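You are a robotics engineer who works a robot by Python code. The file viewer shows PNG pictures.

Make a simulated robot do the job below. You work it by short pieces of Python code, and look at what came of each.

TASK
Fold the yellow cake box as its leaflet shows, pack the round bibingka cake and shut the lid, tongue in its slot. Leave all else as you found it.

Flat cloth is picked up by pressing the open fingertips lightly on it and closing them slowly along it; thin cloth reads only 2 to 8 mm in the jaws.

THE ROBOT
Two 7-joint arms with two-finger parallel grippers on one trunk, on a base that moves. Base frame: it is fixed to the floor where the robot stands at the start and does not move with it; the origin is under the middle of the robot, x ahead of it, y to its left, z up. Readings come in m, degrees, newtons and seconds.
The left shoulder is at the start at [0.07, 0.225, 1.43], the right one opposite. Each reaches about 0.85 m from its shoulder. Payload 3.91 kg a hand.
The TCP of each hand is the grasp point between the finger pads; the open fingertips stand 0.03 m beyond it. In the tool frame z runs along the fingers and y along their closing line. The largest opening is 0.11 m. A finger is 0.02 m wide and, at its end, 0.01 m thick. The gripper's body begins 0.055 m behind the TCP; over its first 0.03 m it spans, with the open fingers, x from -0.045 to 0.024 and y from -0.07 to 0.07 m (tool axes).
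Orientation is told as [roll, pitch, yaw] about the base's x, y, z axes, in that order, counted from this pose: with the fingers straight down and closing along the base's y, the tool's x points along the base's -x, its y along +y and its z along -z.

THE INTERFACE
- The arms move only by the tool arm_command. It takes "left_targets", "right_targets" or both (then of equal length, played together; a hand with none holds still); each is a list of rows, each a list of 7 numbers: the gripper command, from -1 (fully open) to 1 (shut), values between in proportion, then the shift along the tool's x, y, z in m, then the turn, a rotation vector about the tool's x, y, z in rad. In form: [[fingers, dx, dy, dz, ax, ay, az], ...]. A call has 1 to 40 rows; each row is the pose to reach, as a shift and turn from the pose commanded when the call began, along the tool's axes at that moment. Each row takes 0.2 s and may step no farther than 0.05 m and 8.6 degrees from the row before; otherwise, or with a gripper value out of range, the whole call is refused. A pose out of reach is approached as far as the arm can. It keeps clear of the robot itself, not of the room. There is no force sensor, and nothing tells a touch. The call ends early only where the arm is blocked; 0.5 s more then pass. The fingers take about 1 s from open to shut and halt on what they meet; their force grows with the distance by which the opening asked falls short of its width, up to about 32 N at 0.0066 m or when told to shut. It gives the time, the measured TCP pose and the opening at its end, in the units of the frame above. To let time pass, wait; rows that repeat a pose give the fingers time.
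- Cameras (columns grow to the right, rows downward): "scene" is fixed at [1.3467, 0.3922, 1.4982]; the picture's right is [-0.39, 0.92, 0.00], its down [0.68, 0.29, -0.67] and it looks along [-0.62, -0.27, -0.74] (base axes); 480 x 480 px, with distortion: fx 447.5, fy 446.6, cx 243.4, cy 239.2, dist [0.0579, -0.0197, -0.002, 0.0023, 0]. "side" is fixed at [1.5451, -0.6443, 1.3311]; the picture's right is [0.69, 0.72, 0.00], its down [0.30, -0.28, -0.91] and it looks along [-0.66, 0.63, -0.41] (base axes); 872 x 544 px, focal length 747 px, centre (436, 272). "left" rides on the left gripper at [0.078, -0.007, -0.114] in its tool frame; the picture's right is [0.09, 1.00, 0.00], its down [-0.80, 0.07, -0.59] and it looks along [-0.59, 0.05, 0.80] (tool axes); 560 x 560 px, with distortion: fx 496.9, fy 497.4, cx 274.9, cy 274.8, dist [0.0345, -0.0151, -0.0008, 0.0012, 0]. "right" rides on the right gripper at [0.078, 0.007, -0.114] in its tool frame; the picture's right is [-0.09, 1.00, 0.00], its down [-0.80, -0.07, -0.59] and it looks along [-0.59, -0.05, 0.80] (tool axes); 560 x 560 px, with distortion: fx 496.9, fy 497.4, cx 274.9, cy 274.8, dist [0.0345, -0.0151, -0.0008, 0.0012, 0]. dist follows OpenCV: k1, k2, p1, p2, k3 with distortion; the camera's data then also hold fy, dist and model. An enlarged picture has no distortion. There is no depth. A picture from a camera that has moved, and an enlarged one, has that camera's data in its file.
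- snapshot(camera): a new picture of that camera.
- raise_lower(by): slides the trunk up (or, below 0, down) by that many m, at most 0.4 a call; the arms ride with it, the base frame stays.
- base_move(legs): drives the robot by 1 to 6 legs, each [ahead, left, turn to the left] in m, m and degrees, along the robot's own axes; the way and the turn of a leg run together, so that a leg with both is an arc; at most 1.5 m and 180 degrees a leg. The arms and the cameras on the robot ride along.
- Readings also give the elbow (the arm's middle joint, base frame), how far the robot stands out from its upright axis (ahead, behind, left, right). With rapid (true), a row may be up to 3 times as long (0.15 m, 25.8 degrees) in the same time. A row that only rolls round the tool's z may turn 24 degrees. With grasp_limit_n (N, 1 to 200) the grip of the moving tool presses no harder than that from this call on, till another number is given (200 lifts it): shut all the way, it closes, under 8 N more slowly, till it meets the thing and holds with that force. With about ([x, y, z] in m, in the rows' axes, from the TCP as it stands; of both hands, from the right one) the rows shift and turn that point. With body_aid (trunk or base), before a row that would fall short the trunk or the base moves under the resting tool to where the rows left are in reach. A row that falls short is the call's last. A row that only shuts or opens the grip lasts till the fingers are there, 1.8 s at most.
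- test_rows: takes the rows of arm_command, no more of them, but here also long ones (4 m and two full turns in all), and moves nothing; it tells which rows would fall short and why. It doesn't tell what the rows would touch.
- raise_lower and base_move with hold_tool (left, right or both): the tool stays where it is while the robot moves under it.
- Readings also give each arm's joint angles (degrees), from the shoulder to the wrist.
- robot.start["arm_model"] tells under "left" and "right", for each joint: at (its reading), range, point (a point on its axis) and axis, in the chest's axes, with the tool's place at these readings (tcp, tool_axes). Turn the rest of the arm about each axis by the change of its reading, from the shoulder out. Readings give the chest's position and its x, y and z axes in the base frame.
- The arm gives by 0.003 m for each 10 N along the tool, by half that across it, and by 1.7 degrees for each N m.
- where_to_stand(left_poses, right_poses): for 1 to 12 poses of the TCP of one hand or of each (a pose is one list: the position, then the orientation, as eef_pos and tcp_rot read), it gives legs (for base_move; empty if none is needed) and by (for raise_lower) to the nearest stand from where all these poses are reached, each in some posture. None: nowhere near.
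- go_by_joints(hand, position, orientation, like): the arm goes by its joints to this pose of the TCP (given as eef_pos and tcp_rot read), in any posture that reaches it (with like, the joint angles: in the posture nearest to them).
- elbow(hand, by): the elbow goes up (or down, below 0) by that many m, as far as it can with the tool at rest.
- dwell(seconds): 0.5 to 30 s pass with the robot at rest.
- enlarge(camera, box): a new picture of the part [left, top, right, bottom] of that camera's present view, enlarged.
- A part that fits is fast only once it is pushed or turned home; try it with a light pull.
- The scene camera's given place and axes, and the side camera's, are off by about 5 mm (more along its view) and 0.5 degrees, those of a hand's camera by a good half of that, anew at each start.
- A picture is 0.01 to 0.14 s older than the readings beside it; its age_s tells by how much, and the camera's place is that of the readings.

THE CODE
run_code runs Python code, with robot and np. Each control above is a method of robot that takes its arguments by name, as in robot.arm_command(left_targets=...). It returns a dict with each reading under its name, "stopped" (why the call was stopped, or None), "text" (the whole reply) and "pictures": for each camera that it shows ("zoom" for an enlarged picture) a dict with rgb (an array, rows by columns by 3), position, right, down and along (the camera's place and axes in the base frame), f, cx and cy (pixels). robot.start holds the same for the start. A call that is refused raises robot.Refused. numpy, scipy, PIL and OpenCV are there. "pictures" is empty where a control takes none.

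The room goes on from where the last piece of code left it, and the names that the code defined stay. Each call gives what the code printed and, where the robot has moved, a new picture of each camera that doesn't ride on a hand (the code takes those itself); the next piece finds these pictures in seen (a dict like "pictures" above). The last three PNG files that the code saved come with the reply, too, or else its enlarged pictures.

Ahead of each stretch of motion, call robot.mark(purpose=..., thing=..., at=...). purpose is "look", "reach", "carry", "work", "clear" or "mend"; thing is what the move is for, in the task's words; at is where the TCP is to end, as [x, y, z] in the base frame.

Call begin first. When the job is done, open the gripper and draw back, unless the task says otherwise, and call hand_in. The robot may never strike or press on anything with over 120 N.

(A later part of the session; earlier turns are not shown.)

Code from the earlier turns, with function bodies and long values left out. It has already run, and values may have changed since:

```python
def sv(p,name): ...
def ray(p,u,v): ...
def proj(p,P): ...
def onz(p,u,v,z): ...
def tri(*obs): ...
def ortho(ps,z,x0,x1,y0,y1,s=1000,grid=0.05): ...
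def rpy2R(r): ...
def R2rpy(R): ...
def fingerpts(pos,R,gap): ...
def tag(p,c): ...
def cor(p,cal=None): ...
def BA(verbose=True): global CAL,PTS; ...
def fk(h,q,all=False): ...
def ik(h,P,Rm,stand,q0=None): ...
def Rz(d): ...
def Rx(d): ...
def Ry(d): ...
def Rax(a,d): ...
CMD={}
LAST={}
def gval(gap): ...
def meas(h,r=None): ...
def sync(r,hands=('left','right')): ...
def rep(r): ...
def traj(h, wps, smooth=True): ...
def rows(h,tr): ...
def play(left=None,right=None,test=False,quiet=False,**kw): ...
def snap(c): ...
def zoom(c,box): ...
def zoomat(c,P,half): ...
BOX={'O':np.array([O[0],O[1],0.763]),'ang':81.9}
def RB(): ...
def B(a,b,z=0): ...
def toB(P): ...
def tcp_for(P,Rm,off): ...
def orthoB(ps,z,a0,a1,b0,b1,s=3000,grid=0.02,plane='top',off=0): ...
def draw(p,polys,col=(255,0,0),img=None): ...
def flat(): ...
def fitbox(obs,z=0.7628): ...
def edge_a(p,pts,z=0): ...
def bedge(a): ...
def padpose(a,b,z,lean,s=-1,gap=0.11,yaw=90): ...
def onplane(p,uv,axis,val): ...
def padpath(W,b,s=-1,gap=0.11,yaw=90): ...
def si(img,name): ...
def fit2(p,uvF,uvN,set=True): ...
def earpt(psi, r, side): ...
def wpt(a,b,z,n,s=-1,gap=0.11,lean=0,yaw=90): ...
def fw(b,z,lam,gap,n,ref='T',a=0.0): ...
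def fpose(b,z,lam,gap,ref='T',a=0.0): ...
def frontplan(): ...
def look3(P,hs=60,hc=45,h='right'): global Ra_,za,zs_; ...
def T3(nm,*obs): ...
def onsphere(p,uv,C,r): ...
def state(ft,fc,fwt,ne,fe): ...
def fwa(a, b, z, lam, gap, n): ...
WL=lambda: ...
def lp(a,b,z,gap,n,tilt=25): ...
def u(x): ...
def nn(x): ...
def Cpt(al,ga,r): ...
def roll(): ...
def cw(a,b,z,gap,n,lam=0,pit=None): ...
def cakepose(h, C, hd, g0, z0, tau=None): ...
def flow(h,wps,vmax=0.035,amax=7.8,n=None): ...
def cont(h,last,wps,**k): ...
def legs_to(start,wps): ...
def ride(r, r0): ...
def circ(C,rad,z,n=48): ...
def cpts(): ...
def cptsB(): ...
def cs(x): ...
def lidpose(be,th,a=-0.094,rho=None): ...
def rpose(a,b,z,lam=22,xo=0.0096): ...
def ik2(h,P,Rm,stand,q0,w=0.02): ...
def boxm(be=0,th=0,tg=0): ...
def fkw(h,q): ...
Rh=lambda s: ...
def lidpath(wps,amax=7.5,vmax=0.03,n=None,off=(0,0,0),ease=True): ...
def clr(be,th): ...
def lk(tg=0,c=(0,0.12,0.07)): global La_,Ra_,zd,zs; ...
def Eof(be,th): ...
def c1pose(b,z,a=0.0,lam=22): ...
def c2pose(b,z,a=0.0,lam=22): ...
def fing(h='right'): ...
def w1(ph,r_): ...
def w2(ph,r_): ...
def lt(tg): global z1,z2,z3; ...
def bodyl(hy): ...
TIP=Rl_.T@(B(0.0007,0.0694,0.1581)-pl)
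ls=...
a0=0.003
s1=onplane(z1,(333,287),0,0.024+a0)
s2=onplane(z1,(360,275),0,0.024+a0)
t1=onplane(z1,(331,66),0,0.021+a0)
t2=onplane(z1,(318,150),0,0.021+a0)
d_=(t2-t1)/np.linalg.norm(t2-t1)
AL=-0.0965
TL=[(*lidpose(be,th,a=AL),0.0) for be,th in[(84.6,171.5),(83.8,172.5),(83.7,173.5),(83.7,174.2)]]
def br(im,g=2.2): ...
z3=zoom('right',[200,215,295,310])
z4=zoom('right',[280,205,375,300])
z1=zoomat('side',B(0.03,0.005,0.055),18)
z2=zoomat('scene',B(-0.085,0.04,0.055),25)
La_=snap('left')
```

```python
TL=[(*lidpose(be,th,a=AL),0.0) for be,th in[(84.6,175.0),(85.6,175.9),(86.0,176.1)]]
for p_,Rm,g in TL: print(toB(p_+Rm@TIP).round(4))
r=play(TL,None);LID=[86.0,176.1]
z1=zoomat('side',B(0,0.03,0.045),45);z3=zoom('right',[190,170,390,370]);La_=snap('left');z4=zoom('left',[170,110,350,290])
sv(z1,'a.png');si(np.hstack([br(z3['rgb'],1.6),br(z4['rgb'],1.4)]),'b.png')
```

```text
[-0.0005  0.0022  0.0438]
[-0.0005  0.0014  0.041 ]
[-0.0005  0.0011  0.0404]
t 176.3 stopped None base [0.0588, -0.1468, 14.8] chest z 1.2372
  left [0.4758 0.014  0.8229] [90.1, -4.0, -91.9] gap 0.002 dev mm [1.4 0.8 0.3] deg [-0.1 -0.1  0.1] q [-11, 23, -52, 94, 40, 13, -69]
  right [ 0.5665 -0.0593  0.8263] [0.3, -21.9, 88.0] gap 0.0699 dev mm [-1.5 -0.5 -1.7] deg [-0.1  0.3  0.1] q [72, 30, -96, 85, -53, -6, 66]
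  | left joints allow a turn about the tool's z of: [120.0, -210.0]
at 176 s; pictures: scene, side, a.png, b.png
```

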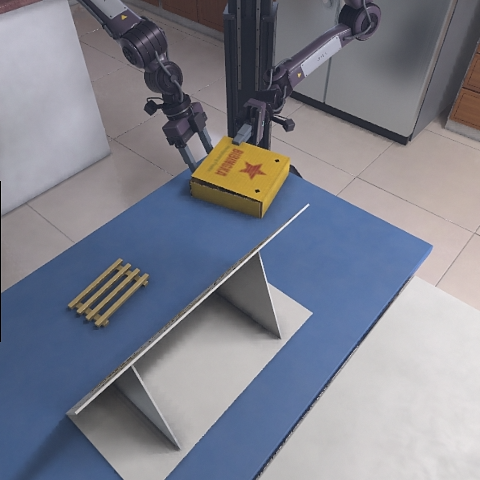

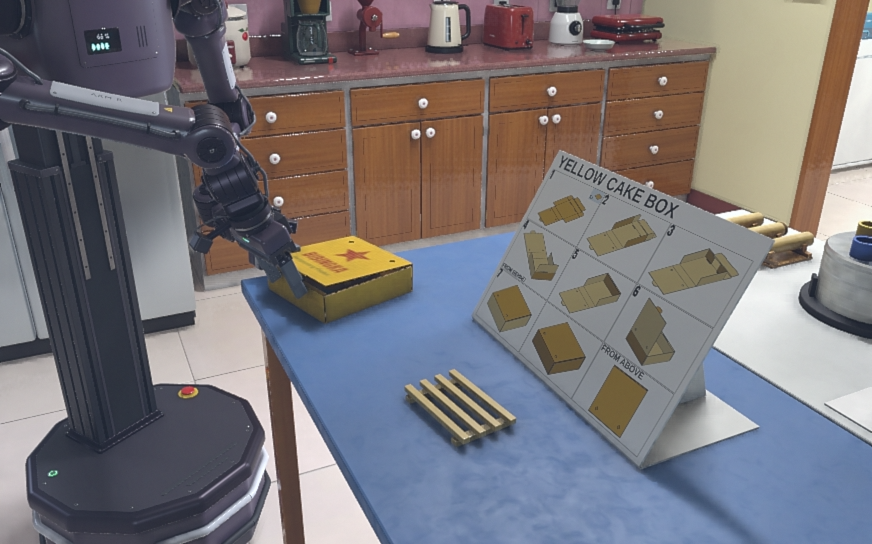

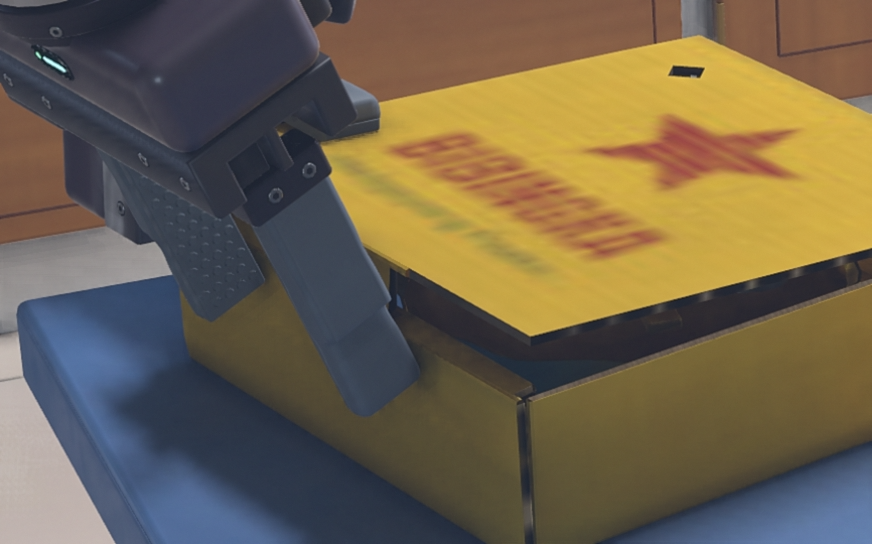

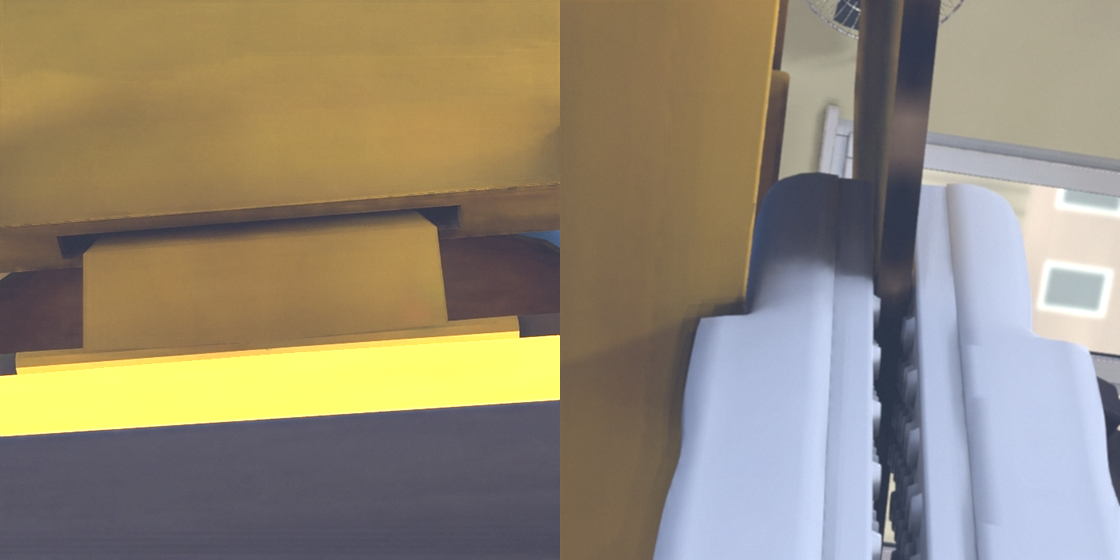

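```python
ar=0.0025
TR=traj('right',[(c1pose(-0.026,0.052,ar)[0],None,0.063,1),(c1pose(-0.020,0.070,ar)[0],None,0.055,1),(c1pose(-0.003,0.076,ar)[0],None,0.045,1),(c1pose(0.010,0.072,ar)[0],None,0.04,1),(c1pose(0.012,0.0668,ar)[0],None,0.04,1)])
t=play(None,TR,test=True)
if 'every row' in t['text']:
    robot.mark(purpose='reach',thing='lid of the cake box',at=[float(v) for v in TR[-1][0]])
    r=play(None,TR)
    pr,Rr_=meas('right',r);print('c1',toB(pr+Rr_@np.array([0.0096,0,0.03])))
    z1=zoomat('side',B(0,0.03,0.055),45);Ra_=snap('right');z4=zoom('left',[170,110,350,290])
    sv(z1,'a.png');si(np.hstack([br(Ra_['rgb'],1.3),br(z4['rgb'],1.4)]),'b.png')
```

```text
TEST every row is in reach
t 177.6 stopped None base [0.0588, -0.1468, 14.8] chest z 1.2372
  left [0.476  0.0135 0.8229] [90.1, -4.0, -91.8] gap 0.002 dev mm [1.6 0.3 0.3] deg [-0.1 -0.1  0.2] q [-11, 23, -52, 94, 40, 13, -69]
  right [ 0.5716 -0.0253  0.8599] [0.4, -21.8, 88.0] gap 0.0399 dev mm [-0.5  0.1 -1.1] deg [-0.2  0.4  0.1] q [75, 26, -93, 83, -58, -5, 69]
  | right joints allow a turn about the tool's z of: [120.0, -270.0]
c1 [0.0017 0.0119 0.0657]
at 178 s; pictures: scene, side, a.png, b.png
```

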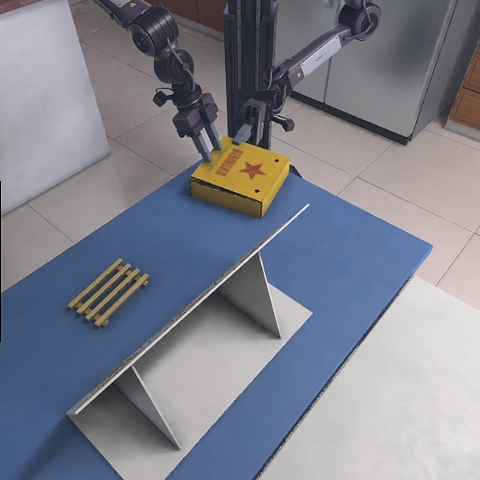

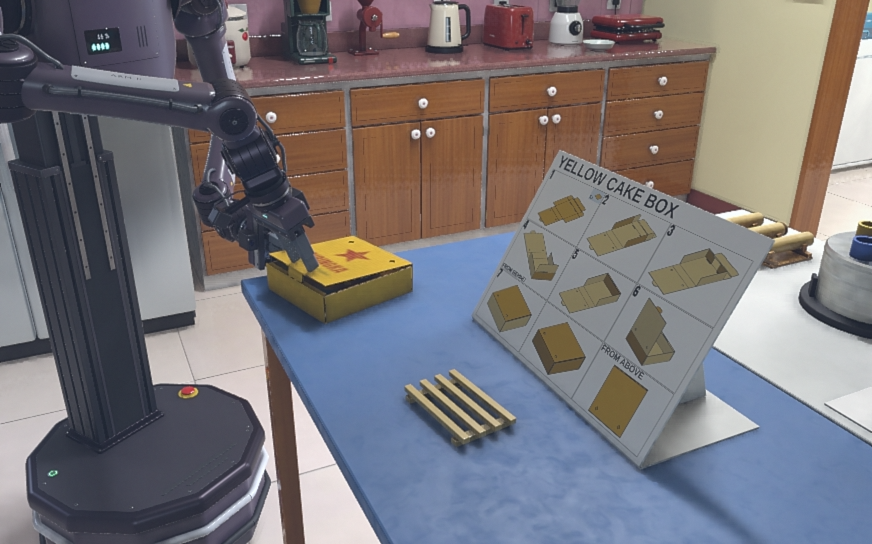

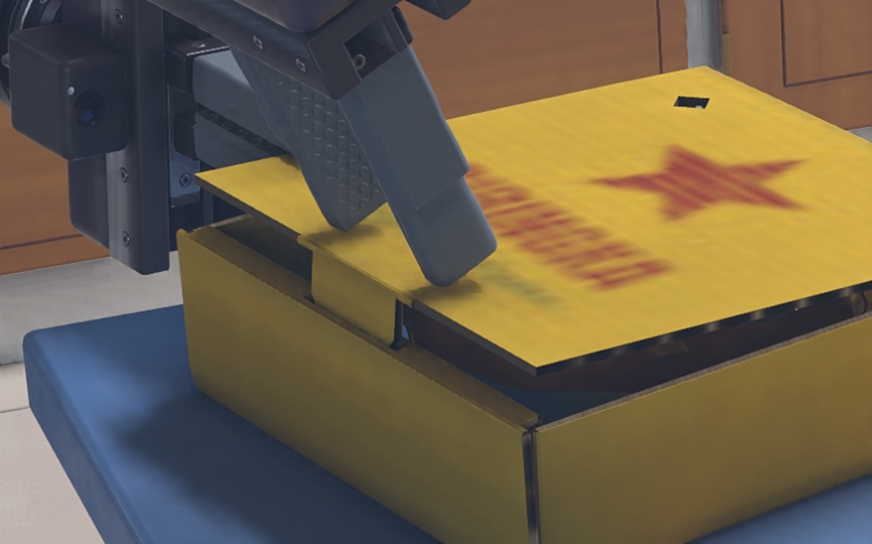

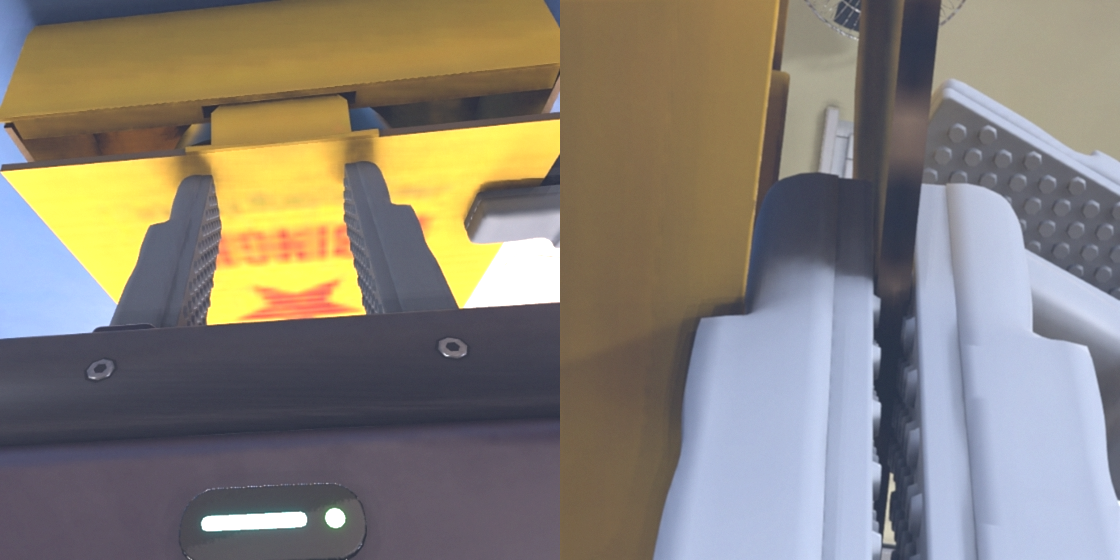

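```python
p0,Rl_,_=CMD['left'];dB=lambda a,b,z:RB()@np.array([a,b,z])
TL=[(p0+dB(0,0,0.0005),Rl_,0.007),(p0+dB(0,0,0.0012),Rl_,0.007),(p0+dB(0,0,0.0022),Rl_,0.007),(p0+dB(-0.002,0,0.003),Rl_,0.007),(p0+dB(-0.010,0,0.003),Rl_,0.007),(p0+dB(-0.024,0,0.003),Rl_,0.007),(p0+dB(-0.042,0,0.004),Rl_,0.007),(p0+dB(-0.058,0,0.010),Rl_,0.015),(p0+dB(-0.066,0,0.015),Rl_,0.03)]
t=play(TL,None,test=True)
if 'every row' in t['text']:
    robot.mark(purpose='clear',thing='lid of the cake box',at=[float(v) for v in TL[-1][0]])
    r=play(TL,None)
    z1=zoomat('side',B(0,0.06,0.045),60);Ra_=snap('right');La_=snap('left')
    sv(z1,'a.png');si(np.hstack([br(Ra_['rgb'],1.3),La_['rgb']]),'b.png')
```

```text
TEST every row is in reach
t 180.5 stopped None base [0.0588, -0.1468, 14.8] chest z 1.2372
  left [0.4095 0.0167 0.8374] [89.8, -4.0, -92.0] gap 0.0299 dev mm [ 1.   1.2 -0.2] deg [-0.1  0.2 -0. ] q [-20, 30, -54, 103, 45, 16, -71]
  right [ 0.5719 -0.0252  0.8603] [0.4, -21.8, 88.0] gap 0.0399 dev mm [-0.2  0.2 -0.7] deg [-0.2  0.4  0.1] q [75, 26, -93, 83, -58, -5, 69]
  | left joints allow a turn about the tool's z of: [110.0, -270.0]
at 181 s; pictures: scene, side, a.png, b.png
```

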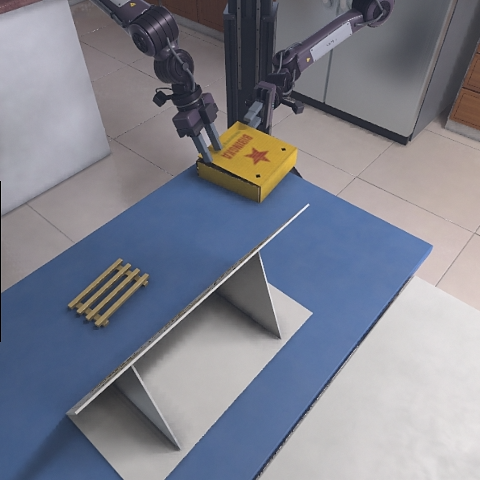

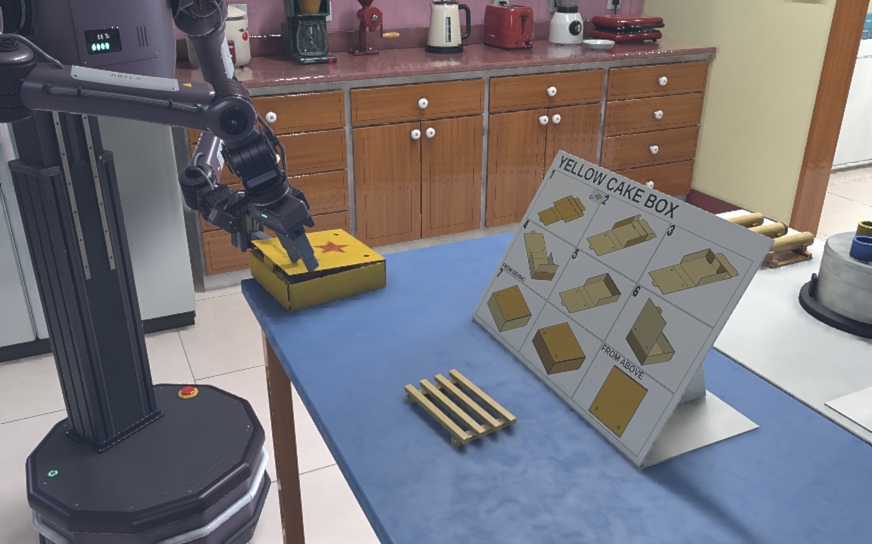

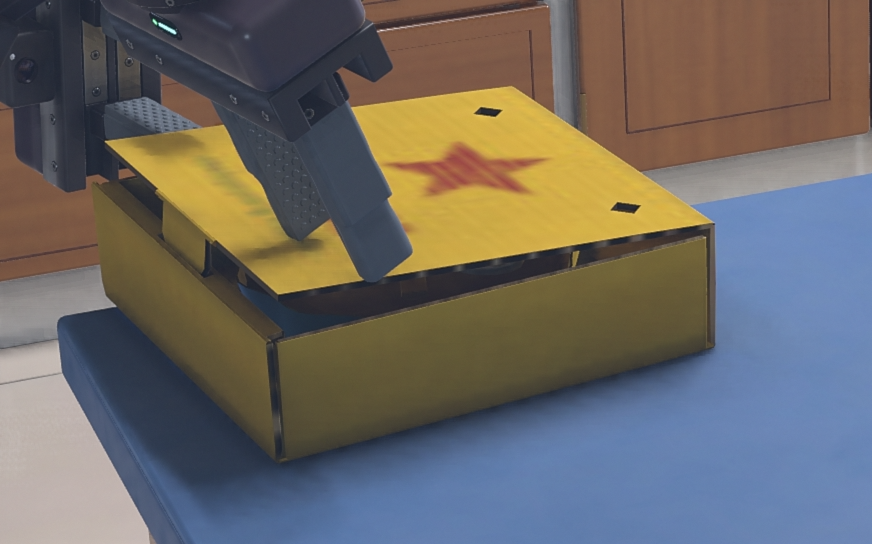

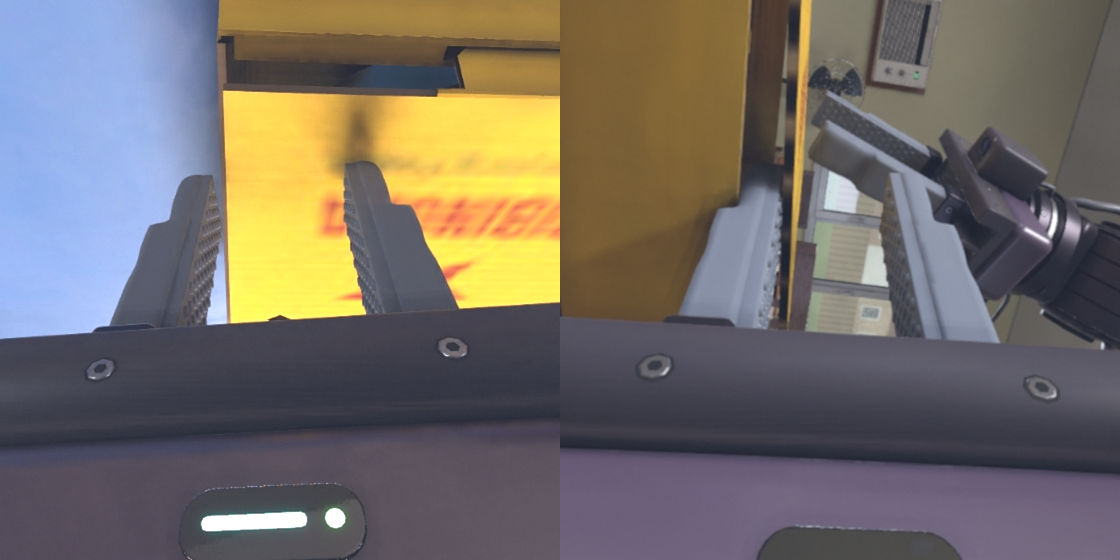

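```python
z4=zoom('left',[130,110,310,290]);si(br(z4['rgb'],1.6),'c.png')
zd=zoomat('side',B(-0.06,0.07,0.03),62);zs=zoomat('scene',B(-0.06,0.07,0.03),62)
sv(zd,'a.png');sv(zs,'b.png')
```

```text
at 181 s; pictures: c.png, a.png, b.png
```

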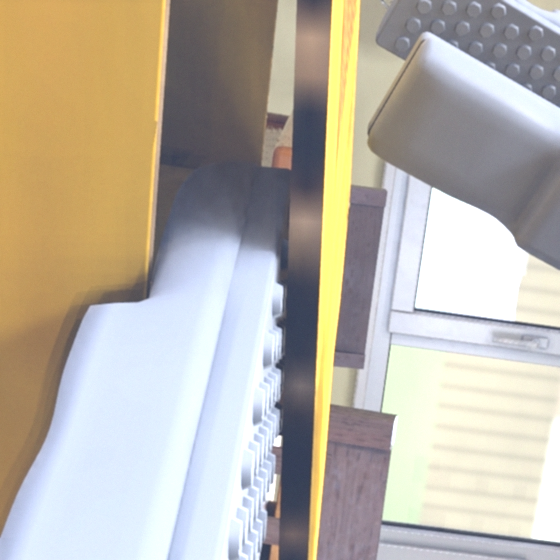

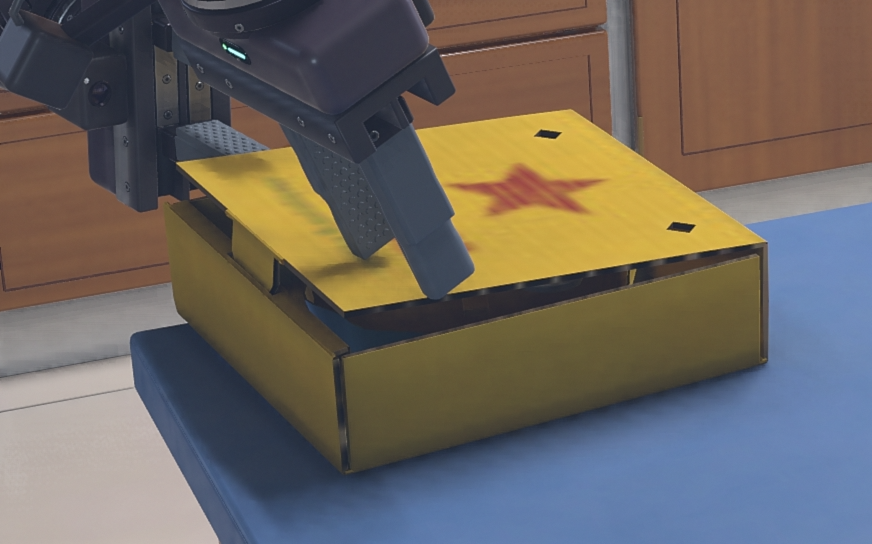

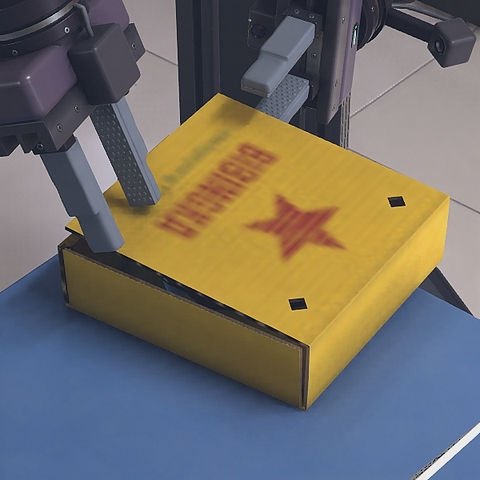

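```python
BOX0=dict(BOX)
c1_=T3('lid front far',(zd,(344,310)),(zs,(66,227)))
c2_=T3('lid front near',(zd,(177,161)),(zs,(218,92)))
c3_=T3('lid rear far',(zd,(767,241)),(zs,(309,343)))
c4_=T3('lid rear near',(zd,(571,109)),(zs,(450,196)))
b1_=T3('bottom front far',(zd,(347,473)),(zs,(66,305)))
b2_=T3('bottom rear far',(zd,(767,363)),(zs,(305,410)))
print('near front bottom',onplane(zd,(176,312),2,-0.0024))
x=fitbox([(zd,(347,473),(0.0867,-0.004,-0.0024)),(zd,(767,363),(0.086,0.1805,-0.0024)),(zs,(66,305),(0.0867,-0.004,-0.0024)),(zs,(305,410),(0.086,0.1805,-0.0024))])
print(np.degrees(np.arctan2(*(c1_-c2_)[1::-1])),np.degrees(np.arctan2(*(c3_-c4_)[1::-1])))
```

```text
lid front far [ 0.0136 -0.0163  0.0644] [0.0006, 0.0006]
lid front near [-0.1559  0.0083  0.0666] [0.0001, 0.0001]
lid rear far [0.0399 0.1603 0.052 ] [0.0007, 0.0007]
lid rear near [-0.1309  0.1858  0.0518] [0.0002, 0.0002]
bottom front far [ 0.0145 -0.0218 -0.0005] [0.0002, 0.0002]
bottom rear far [ 0.04    0.159  -0.0019] [0.0002, 0.0002]
near front bottom [-0.1625  0.0041 -0.0024]
fit [ 0.4959 -0.0375 79.1446] [ 0.2 -2.5  0.1  0.4 -0.5  0.8  0.3  1.3]
-8.270487004999096 -8.496022448730447
at 181 s; pictures: none, as the robot has not moved
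```

```python
p0,Rl_,g0=CMD['left']
TL=flow('left',[(p0+dB(0.068,0,0),None,None,6)],vmax=0.014)
TR=traj('right',[(CMD['right'][0]+dB(0,0,0.003),None,None,2)])
t=play(TL,TR,test=True)
if 'every row' in t['text']:
    robot.mark(purpose='mend',thing='cake box',at=[float(v) for v in TL[-1][0]])
    r=play(TL,TR)
    zd=zoomat('side',B(0,0.08,0.03),62);zs=zoomat('scene',B(0,0.08,0.03),62);Ra_=snap('right');z4=zoom('left',[130,110,310,290])
    si(draw(zd,boxm(*LID,86)[:6]),'a.png');si(draw(zs,boxm(*LID,86)[:6]),'b.png');si(np.hstack([draw(Ra_,boxm()[2:5]),br(z4['rgb'],1.5)]),'c.png')
```

```text
TEST every row is in reach
t 182.2 stopped None base [0.0588, -0.1468, 14.8] chest z 1.2393
  left [0.4778 0.0125 0.8382] [89.8, -4.0, -92.0] gap 0.0299 dev mm [ 1.4 -0.7  0.6] deg [-0.1  0.2 -0. ] q [-11, 24, -52, 97, 40, 11, -70]
  right [ 0.5724 -0.0249  0.8621] [0.2, -21.8, 87.9] gap 0.0399 dev mm [ 0.3  0.5 -1.9] deg [-0.2  0.2 -0. ] q [76, 26, -94, 83, -57, -4, 70]
  | left joints allow a turn about the tool's z of: [120.0, -210.0]
  | right joints allow a turn about the tool's z of: [120.0, -270.0]
at 182 s; pictures: scene, side, a.png, b.png, c.png
```

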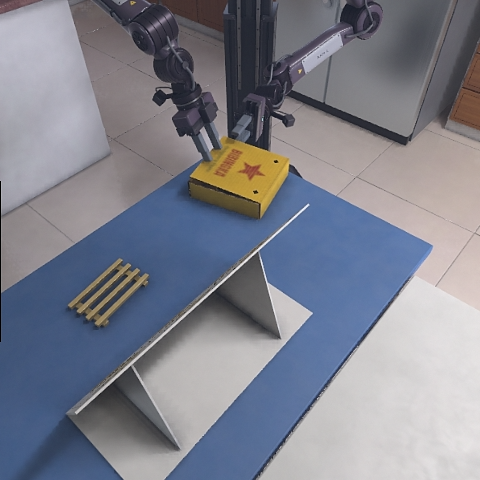

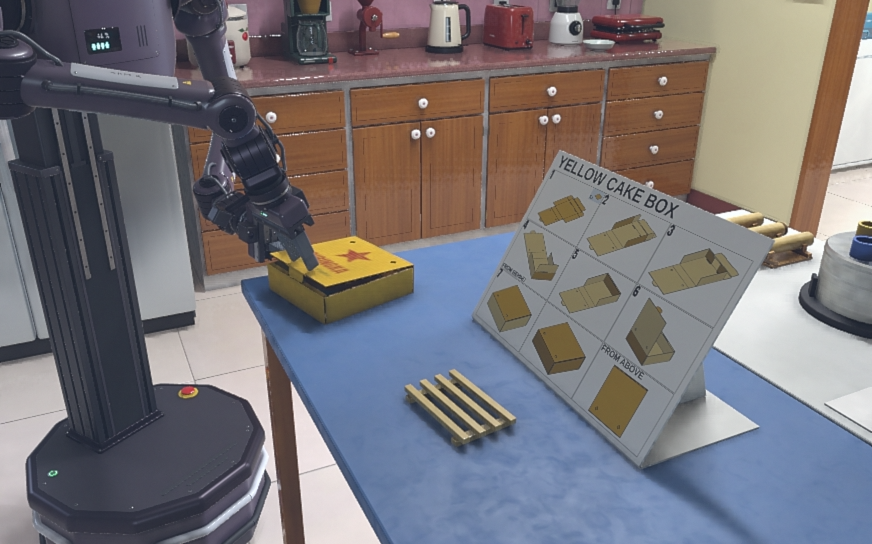

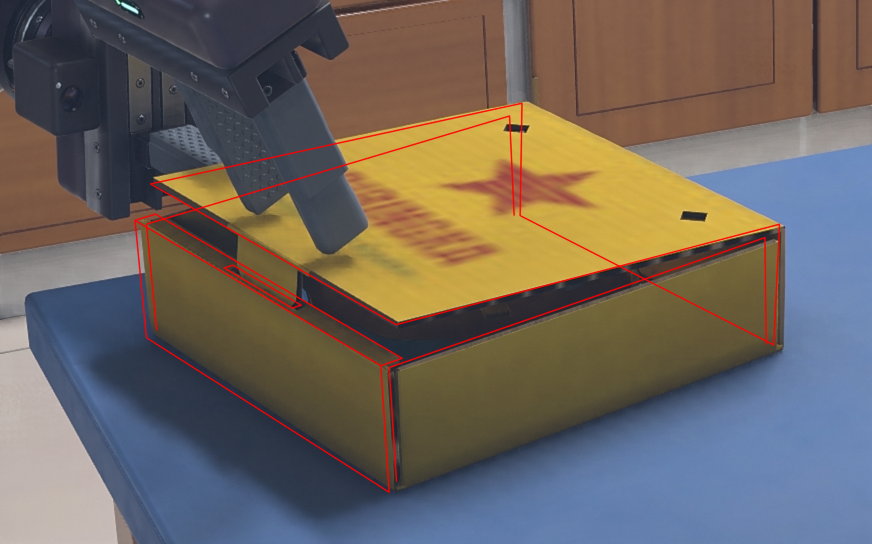

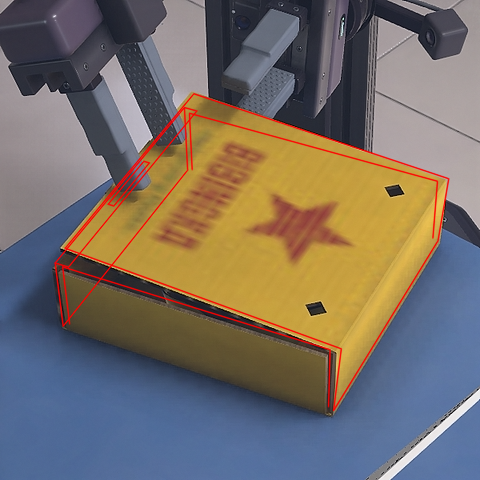

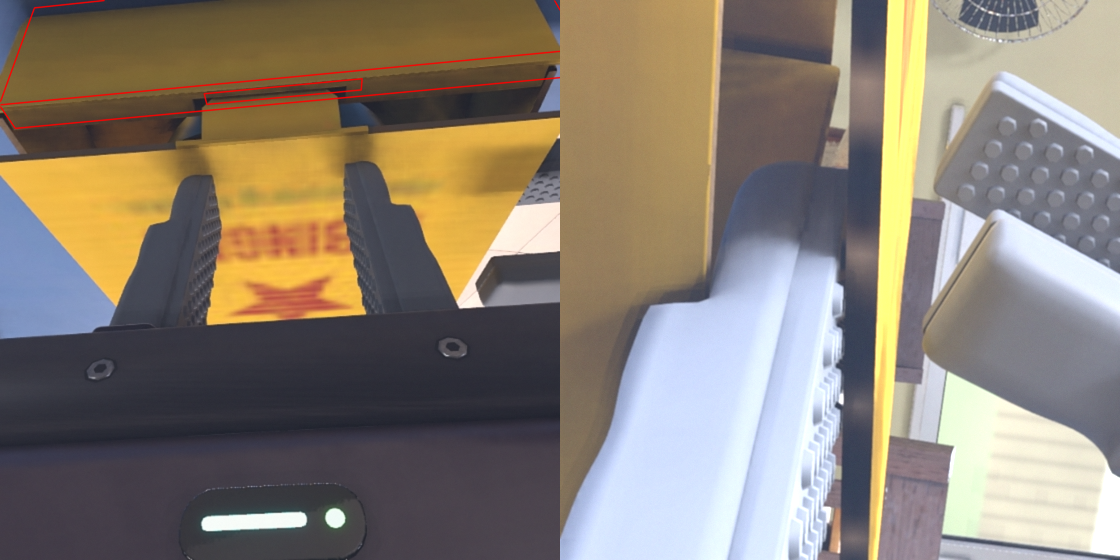

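```python
T3('bottom front far',(zd,(399,490)),(zs,(62,331)));T3('bottom rear far',(zd,(783,349)),(zs,(331,415)))
T3('lid front far',(zd,(399,321)),(zs,(59,252)));T3('lid front near',(zd,(153,177)),(zs,(190,95)));T3('lid rear far',(zd,(783,226)),(zs,(335,350)));T3('lid rear near',(zd,(527,101)),(zs,(447,181)))
z1=zoomat('side',B(0.0,0.0,0.02),30);si(br(z1['rgb'],1.6),'a.png')
z2=zoom('right',[0,0,280,280]);z3=zoom('right',[280,0,560,280]);si(np.hstack([br(z2['rgb'],1.5),br(z3['rgb'],1.5)]),'b.png')
La_=snap('left');si(br(La_['rgb'],1.4),'c.png')
```

```text
bottom front far [ 0.0912 -0.0021 -0.0013] [0.0007, 0.0007]
bottom rear far [ 0.0908  0.1802 -0.0013] [0.0005, 0.0005]
lid front far [0.091  0.0029 0.0647] [0.0013, 0.0013]
lid front near [-0.0816  0.0036  0.0656] [0.0013, 0.0013]
lid rear far [0.0903 0.1813 0.0516] [0.0003, 0.0003]
lid rear near [-0.0822  0.1837  0.0517] [0.0005, 0.0005]
at 182 s; pictures: a.png, b.png, c.png
```

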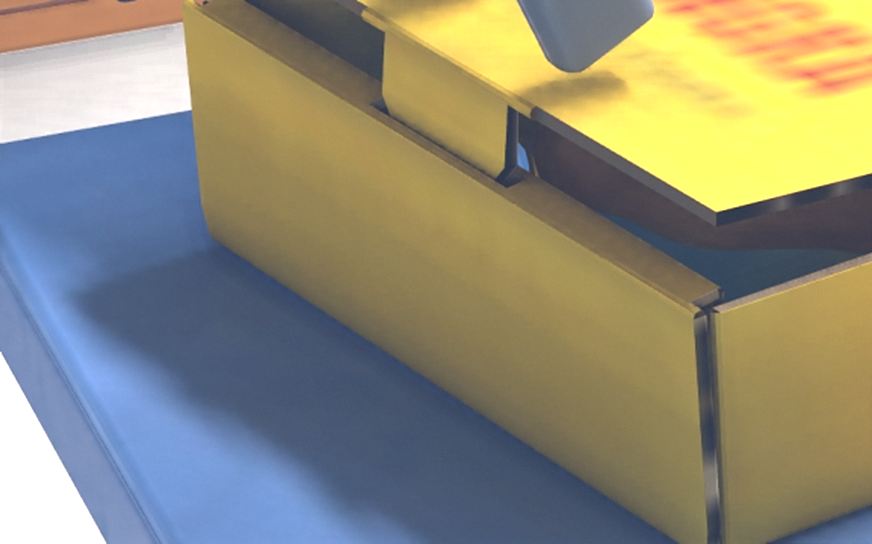

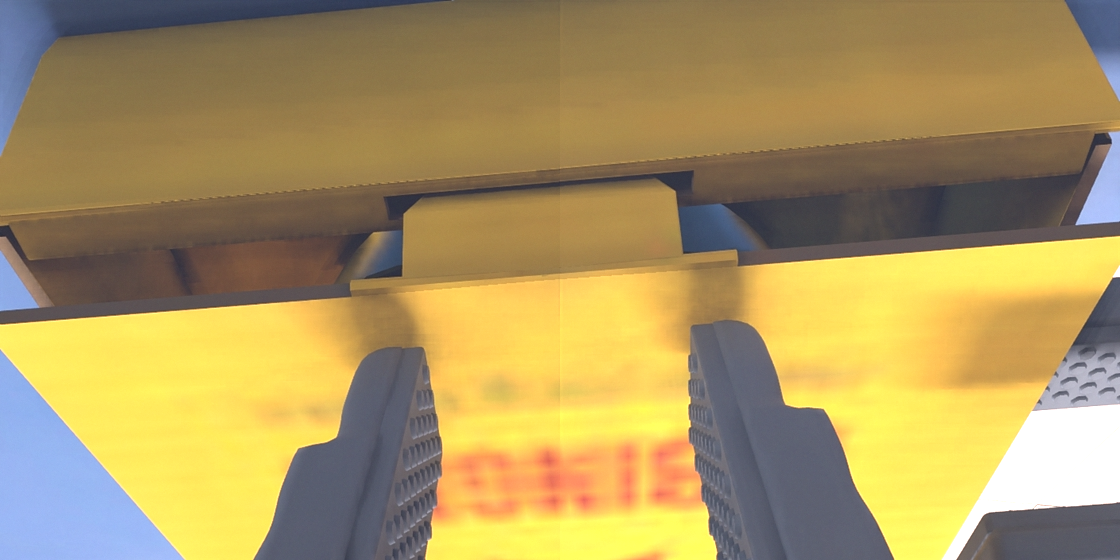

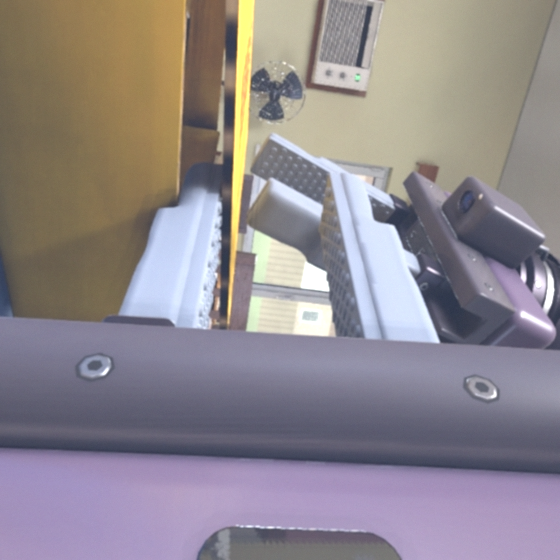

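```python
p0,Rl_,g0=CMD['left'];pr0=CMD['right'][0]
TL=[(p0+dB(*d_),Rl_,g0) for d_ in[(0,0,-0.0012),(0,0,-0.002),(0,0,-0.002),(-0.003,0,-0.002),(-0.0075,0,-0.002)]]
TR=[(pr0+dB(0.001,0.001,dz),CMD['right'][1],CMD['right'][2]) for dz in(-0.003,-0.005,-0.0058)]
robot.mark(purpose='clear',thing='lid of the cake box',at=[float(v) for v in p0+dB(-0.05,0,-0.002)])
r=play(TL,TR)
def lq():
    global zd,z4,Ra_
    zd=zoomat('side',B(0,0.04,0.04),45);Ra_=snap('right');z4=zoom('left',[130,110,310,290])
    si(draw(zd,boxm(*LID,86)[:6]),'a.png');si(np.hstack([draw(Ra_,boxm()[2:5]),br(z4['rgb'],1.5)]),'c.png')
    pr,Rr_=meas('right',LAST['r']);print('c1',toB(pr+Rr_@np.array([0.0096,0,0.03])),'left',toB(meas('left',LAST['r'])[0]))
lq()
```

```text
t 183.5 stopped None base [0.0588, -0.1468, 14.8] chest z 1.2394
  left [0.4702 0.0131 0.8359] [89.9, -3.9, -91.9] gap 0.0294 dev mm [ 1.3 -0.3  0.3] deg [0.  0.1 0.1] q [-12, 24, -52, 97, 40, 12, -70]
  right [ 0.5721 -0.0235  0.8583] [0.2, -21.9, 88.0] gap 0.0398 dev mm [-1.1  0.9  0.1] deg [-0.1  0.2  0.1] q [75, 25, -94, 82, -57, -4, 70]
  | left joints allow a turn about the tool's z of: [120.0, -220.0]
  | right joints allow a turn about the tool's z of: [120.0, -270.0]
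c1 [0.0023 0.0138 0.0641] left [-0.1007  0.0446  0.0731]
at 184 s; pictures: scene, side, a.png, c.png
```

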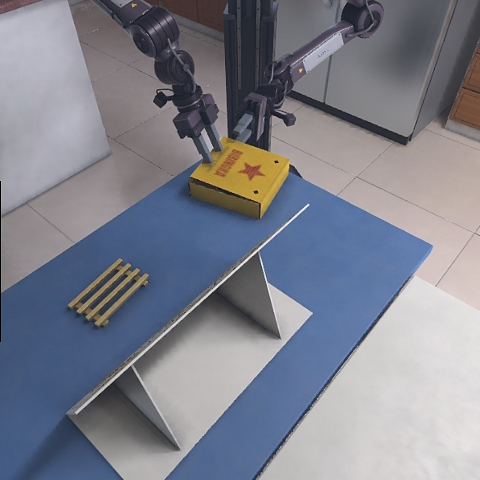

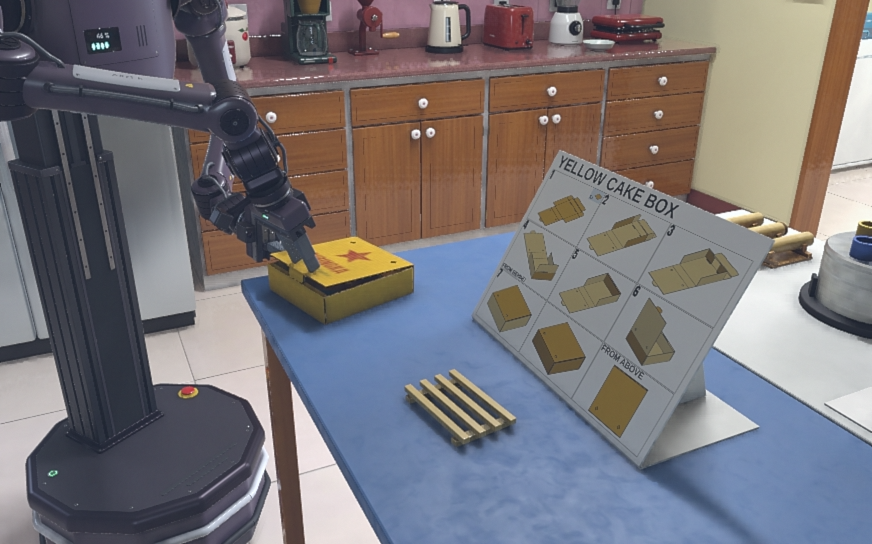

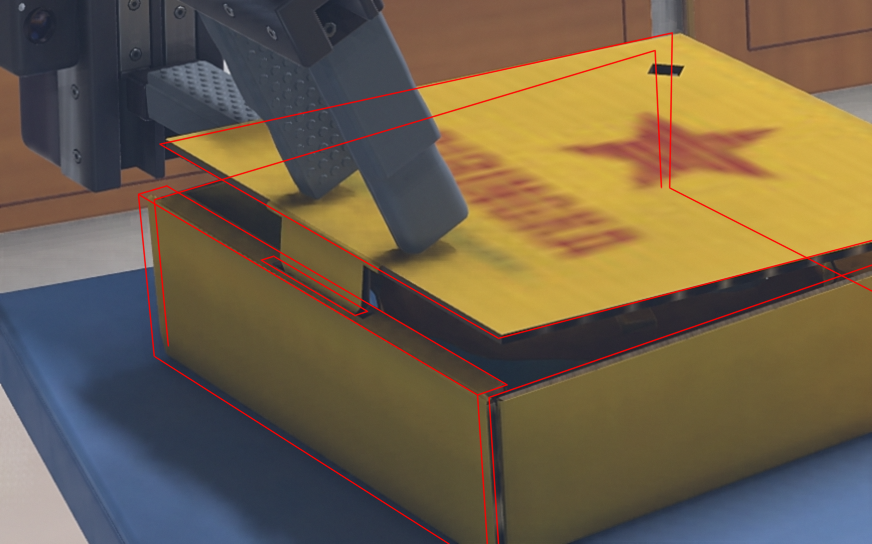

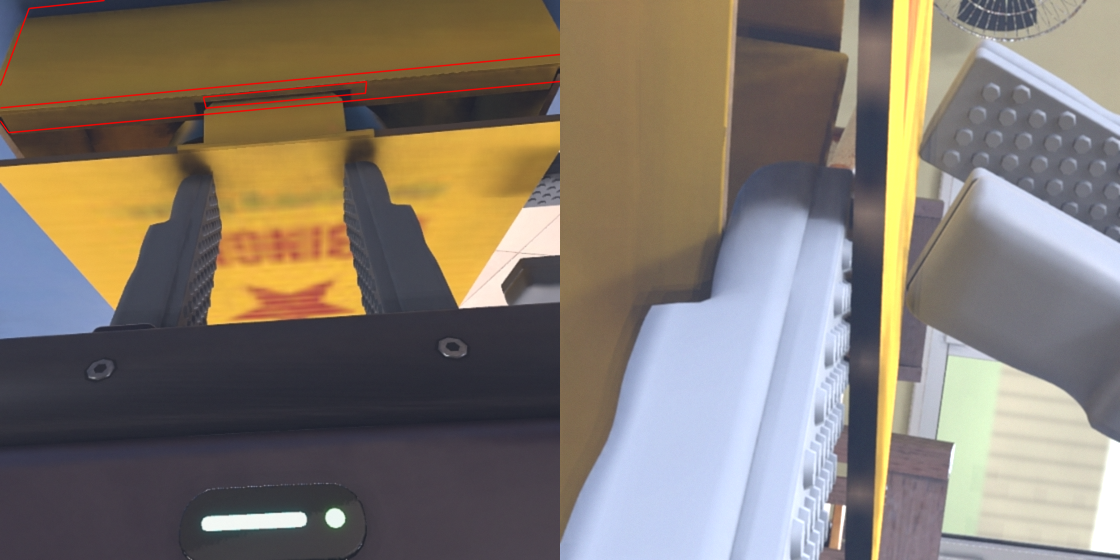

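```python
p0,Rl_,g0=CMD['left']
TL=[(p0+dB(d_,0,0),Rl_,g0) for d_ in(-0.005,-0.012,-0.021,-0.030,-0.036)]
r=play(TL,None);lq()
```

```text
t 185.0 stopped None base [0.0588, -0.1468, 14.8] chest z 1.2394
  left [0.4332 0.0155 0.8376] [89.8, -4.0, -91.9] gap 0.0294 dev mm [0.2 0.8 2. ] deg [-0.1  0.2  0.1] q [-17, 27, -53, 101, 43, 14, -71]
  right [ 0.5718 -0.0233  0.8578] [0.2, -21.9, 88.0] gap 0.0398 dev mm [-1.4  1.1 -0.4] deg [-0.1  0.2  0.1] q [75, 25, -94, 82, -57, -4, 70]
  | left joints allow a turn about the tool's z of: [110.0, -250.0]
c1 [0.002  0.014  0.0636] left [-0.1378  0.0457  0.0748]
at 185 s; pictures: scene, side, a.png, c.png
```

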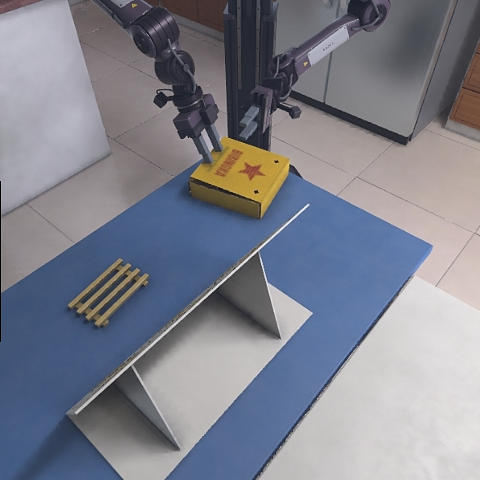

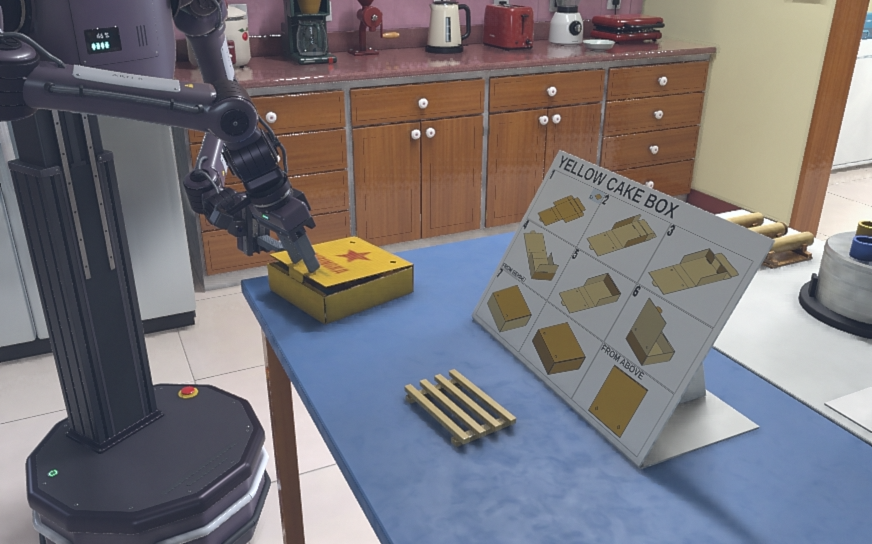

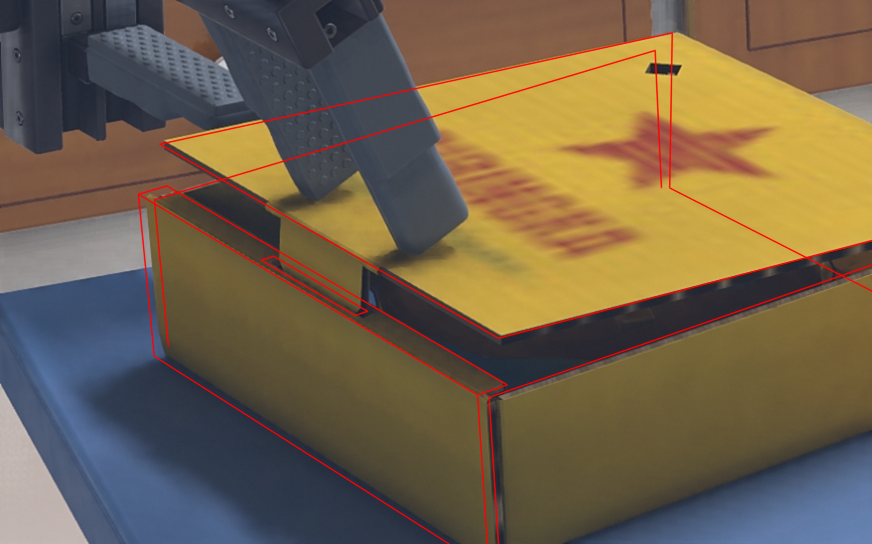

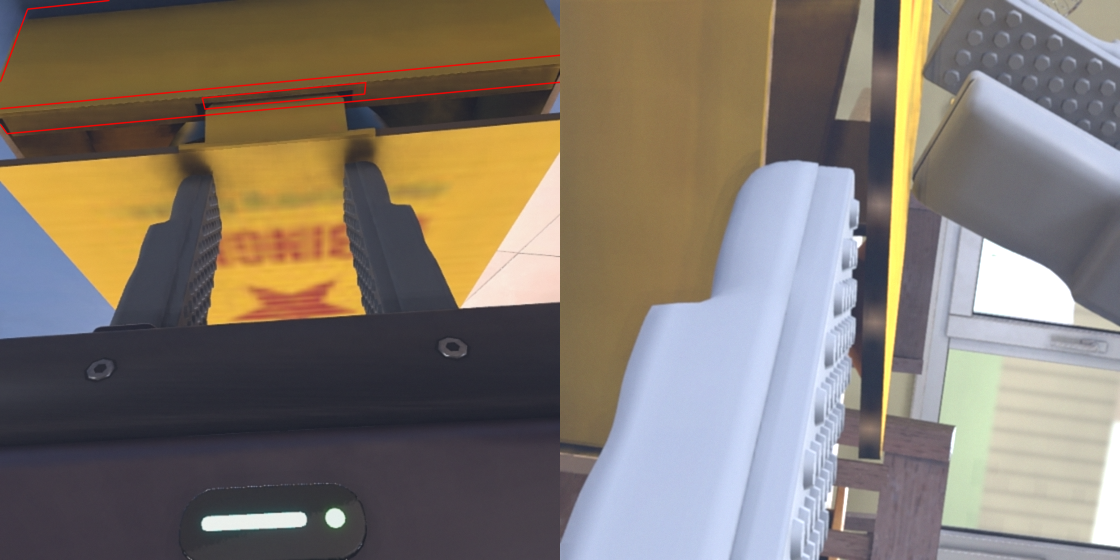

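```python
pr0,Rr,g0=CMD['right']
TR=[(pr0+dB(0.0005,db,dz),Rr,g0) for db,dz in[(-0.0005,-0.002),(-0.0012,-0.0055),(-0.002,-0.009),(-0.0028,-0.012),(-0.003,-0.0142),(-0.003,-0.015)]]
robot.mark(purpose='work',thing='lid of the cake box',at=[float(v) for v in TR[-1][0]])
r=play(None,TR)
pr,Rr_=meas('right',r);print('c1',toB(pr+Rr_@np.array([0.0096,0,0.03])))
zd=zoomat('side',B(0,0.07,0.03),55);Ra_=snap('right');La_=snap('left')
sv(zd,'a.png');si(np.hstack([Ra_['rgb'],br(La_['rgb'],1.4)]),'b.png')
```

```text
t 186.3 stopped None base [0.0588, -0.1468, 14.8] chest z 1.2399
  left [0.4327 0.015  0.838 ] [90.0, -3.8, -91.9] gap 0.0294 dev mm [-0.3  0.3  2.4] deg [ 0.1 -0.   0.1] q [-17, 27, -53, 101, 43, 14, -71]
  right [ 0.5728 -0.0265  0.8452] [0.2, -22.2, 88.0] gap 0.0398 dev mm [-0.8  0.9  2. ] deg [0.2 0.2 0.1] q [74, 25, -94, 81, -55, -5, 68]
  | right joints allow a turn about the tool's z of: [130.0, -270.0]
c1 [0.0031 0.011  0.051 ]
at 186 s; pictures: scene, side, a.png, b.png
```

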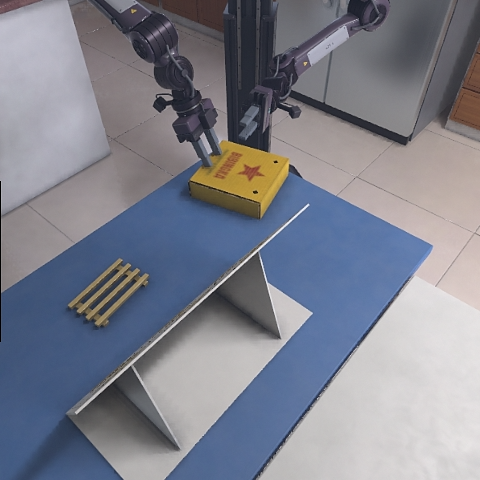

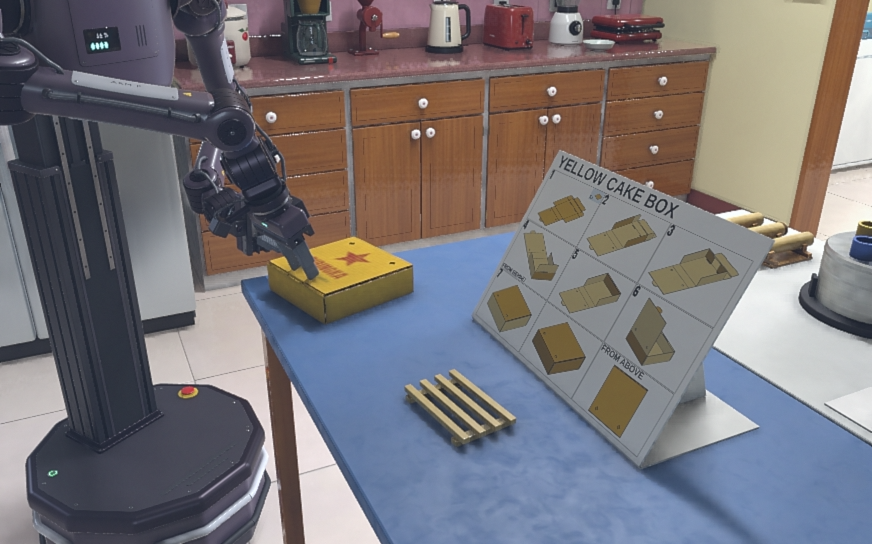

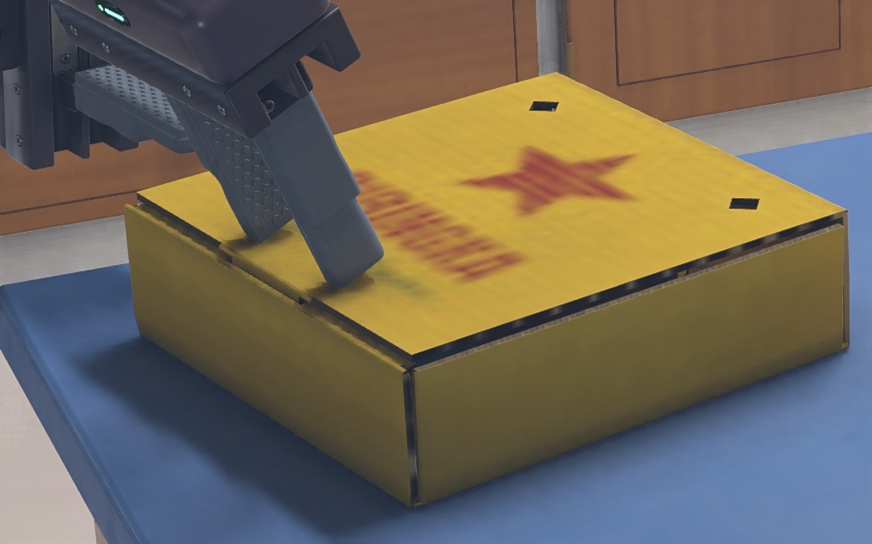

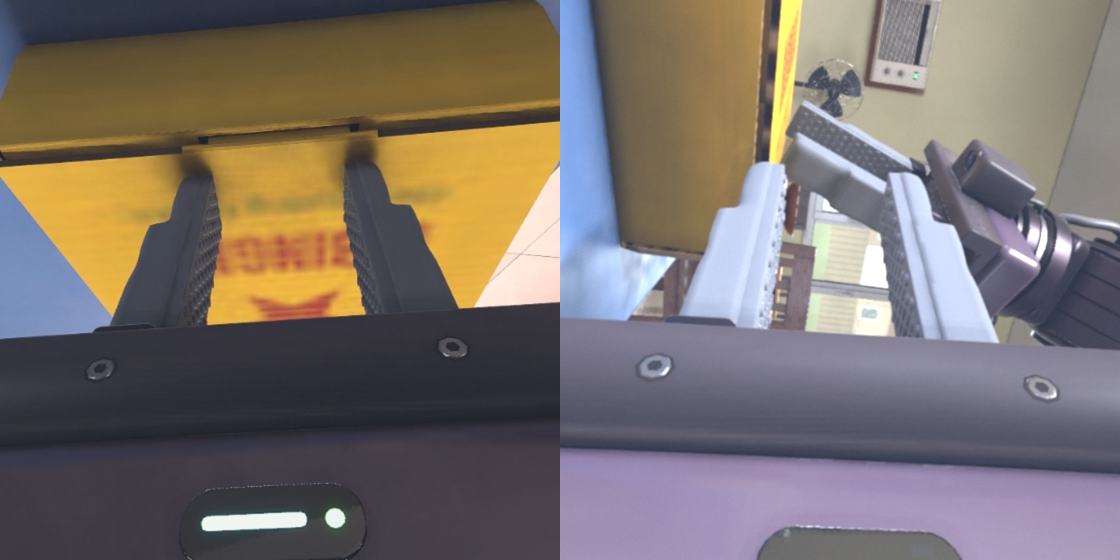

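```python
zA=zoomat('side',B(0.03,0.0,0.045),22);si(br(zA['rgb'],1.5),'a.png')
z2=zoom('right',[160,80,280,200]);z3=zoom('right',[290,70,410,190]);si(np.hstack([br(z2['rgb'],1.7),br(z3['rgb'],1.7)]),'b.png')
zL0=zoom('left',[150,0,330,180]);si(br(zL0['rgb'],1.5),'c.png')
```

```text
at 186 s; pictures: a.png, b.png, c.png
```

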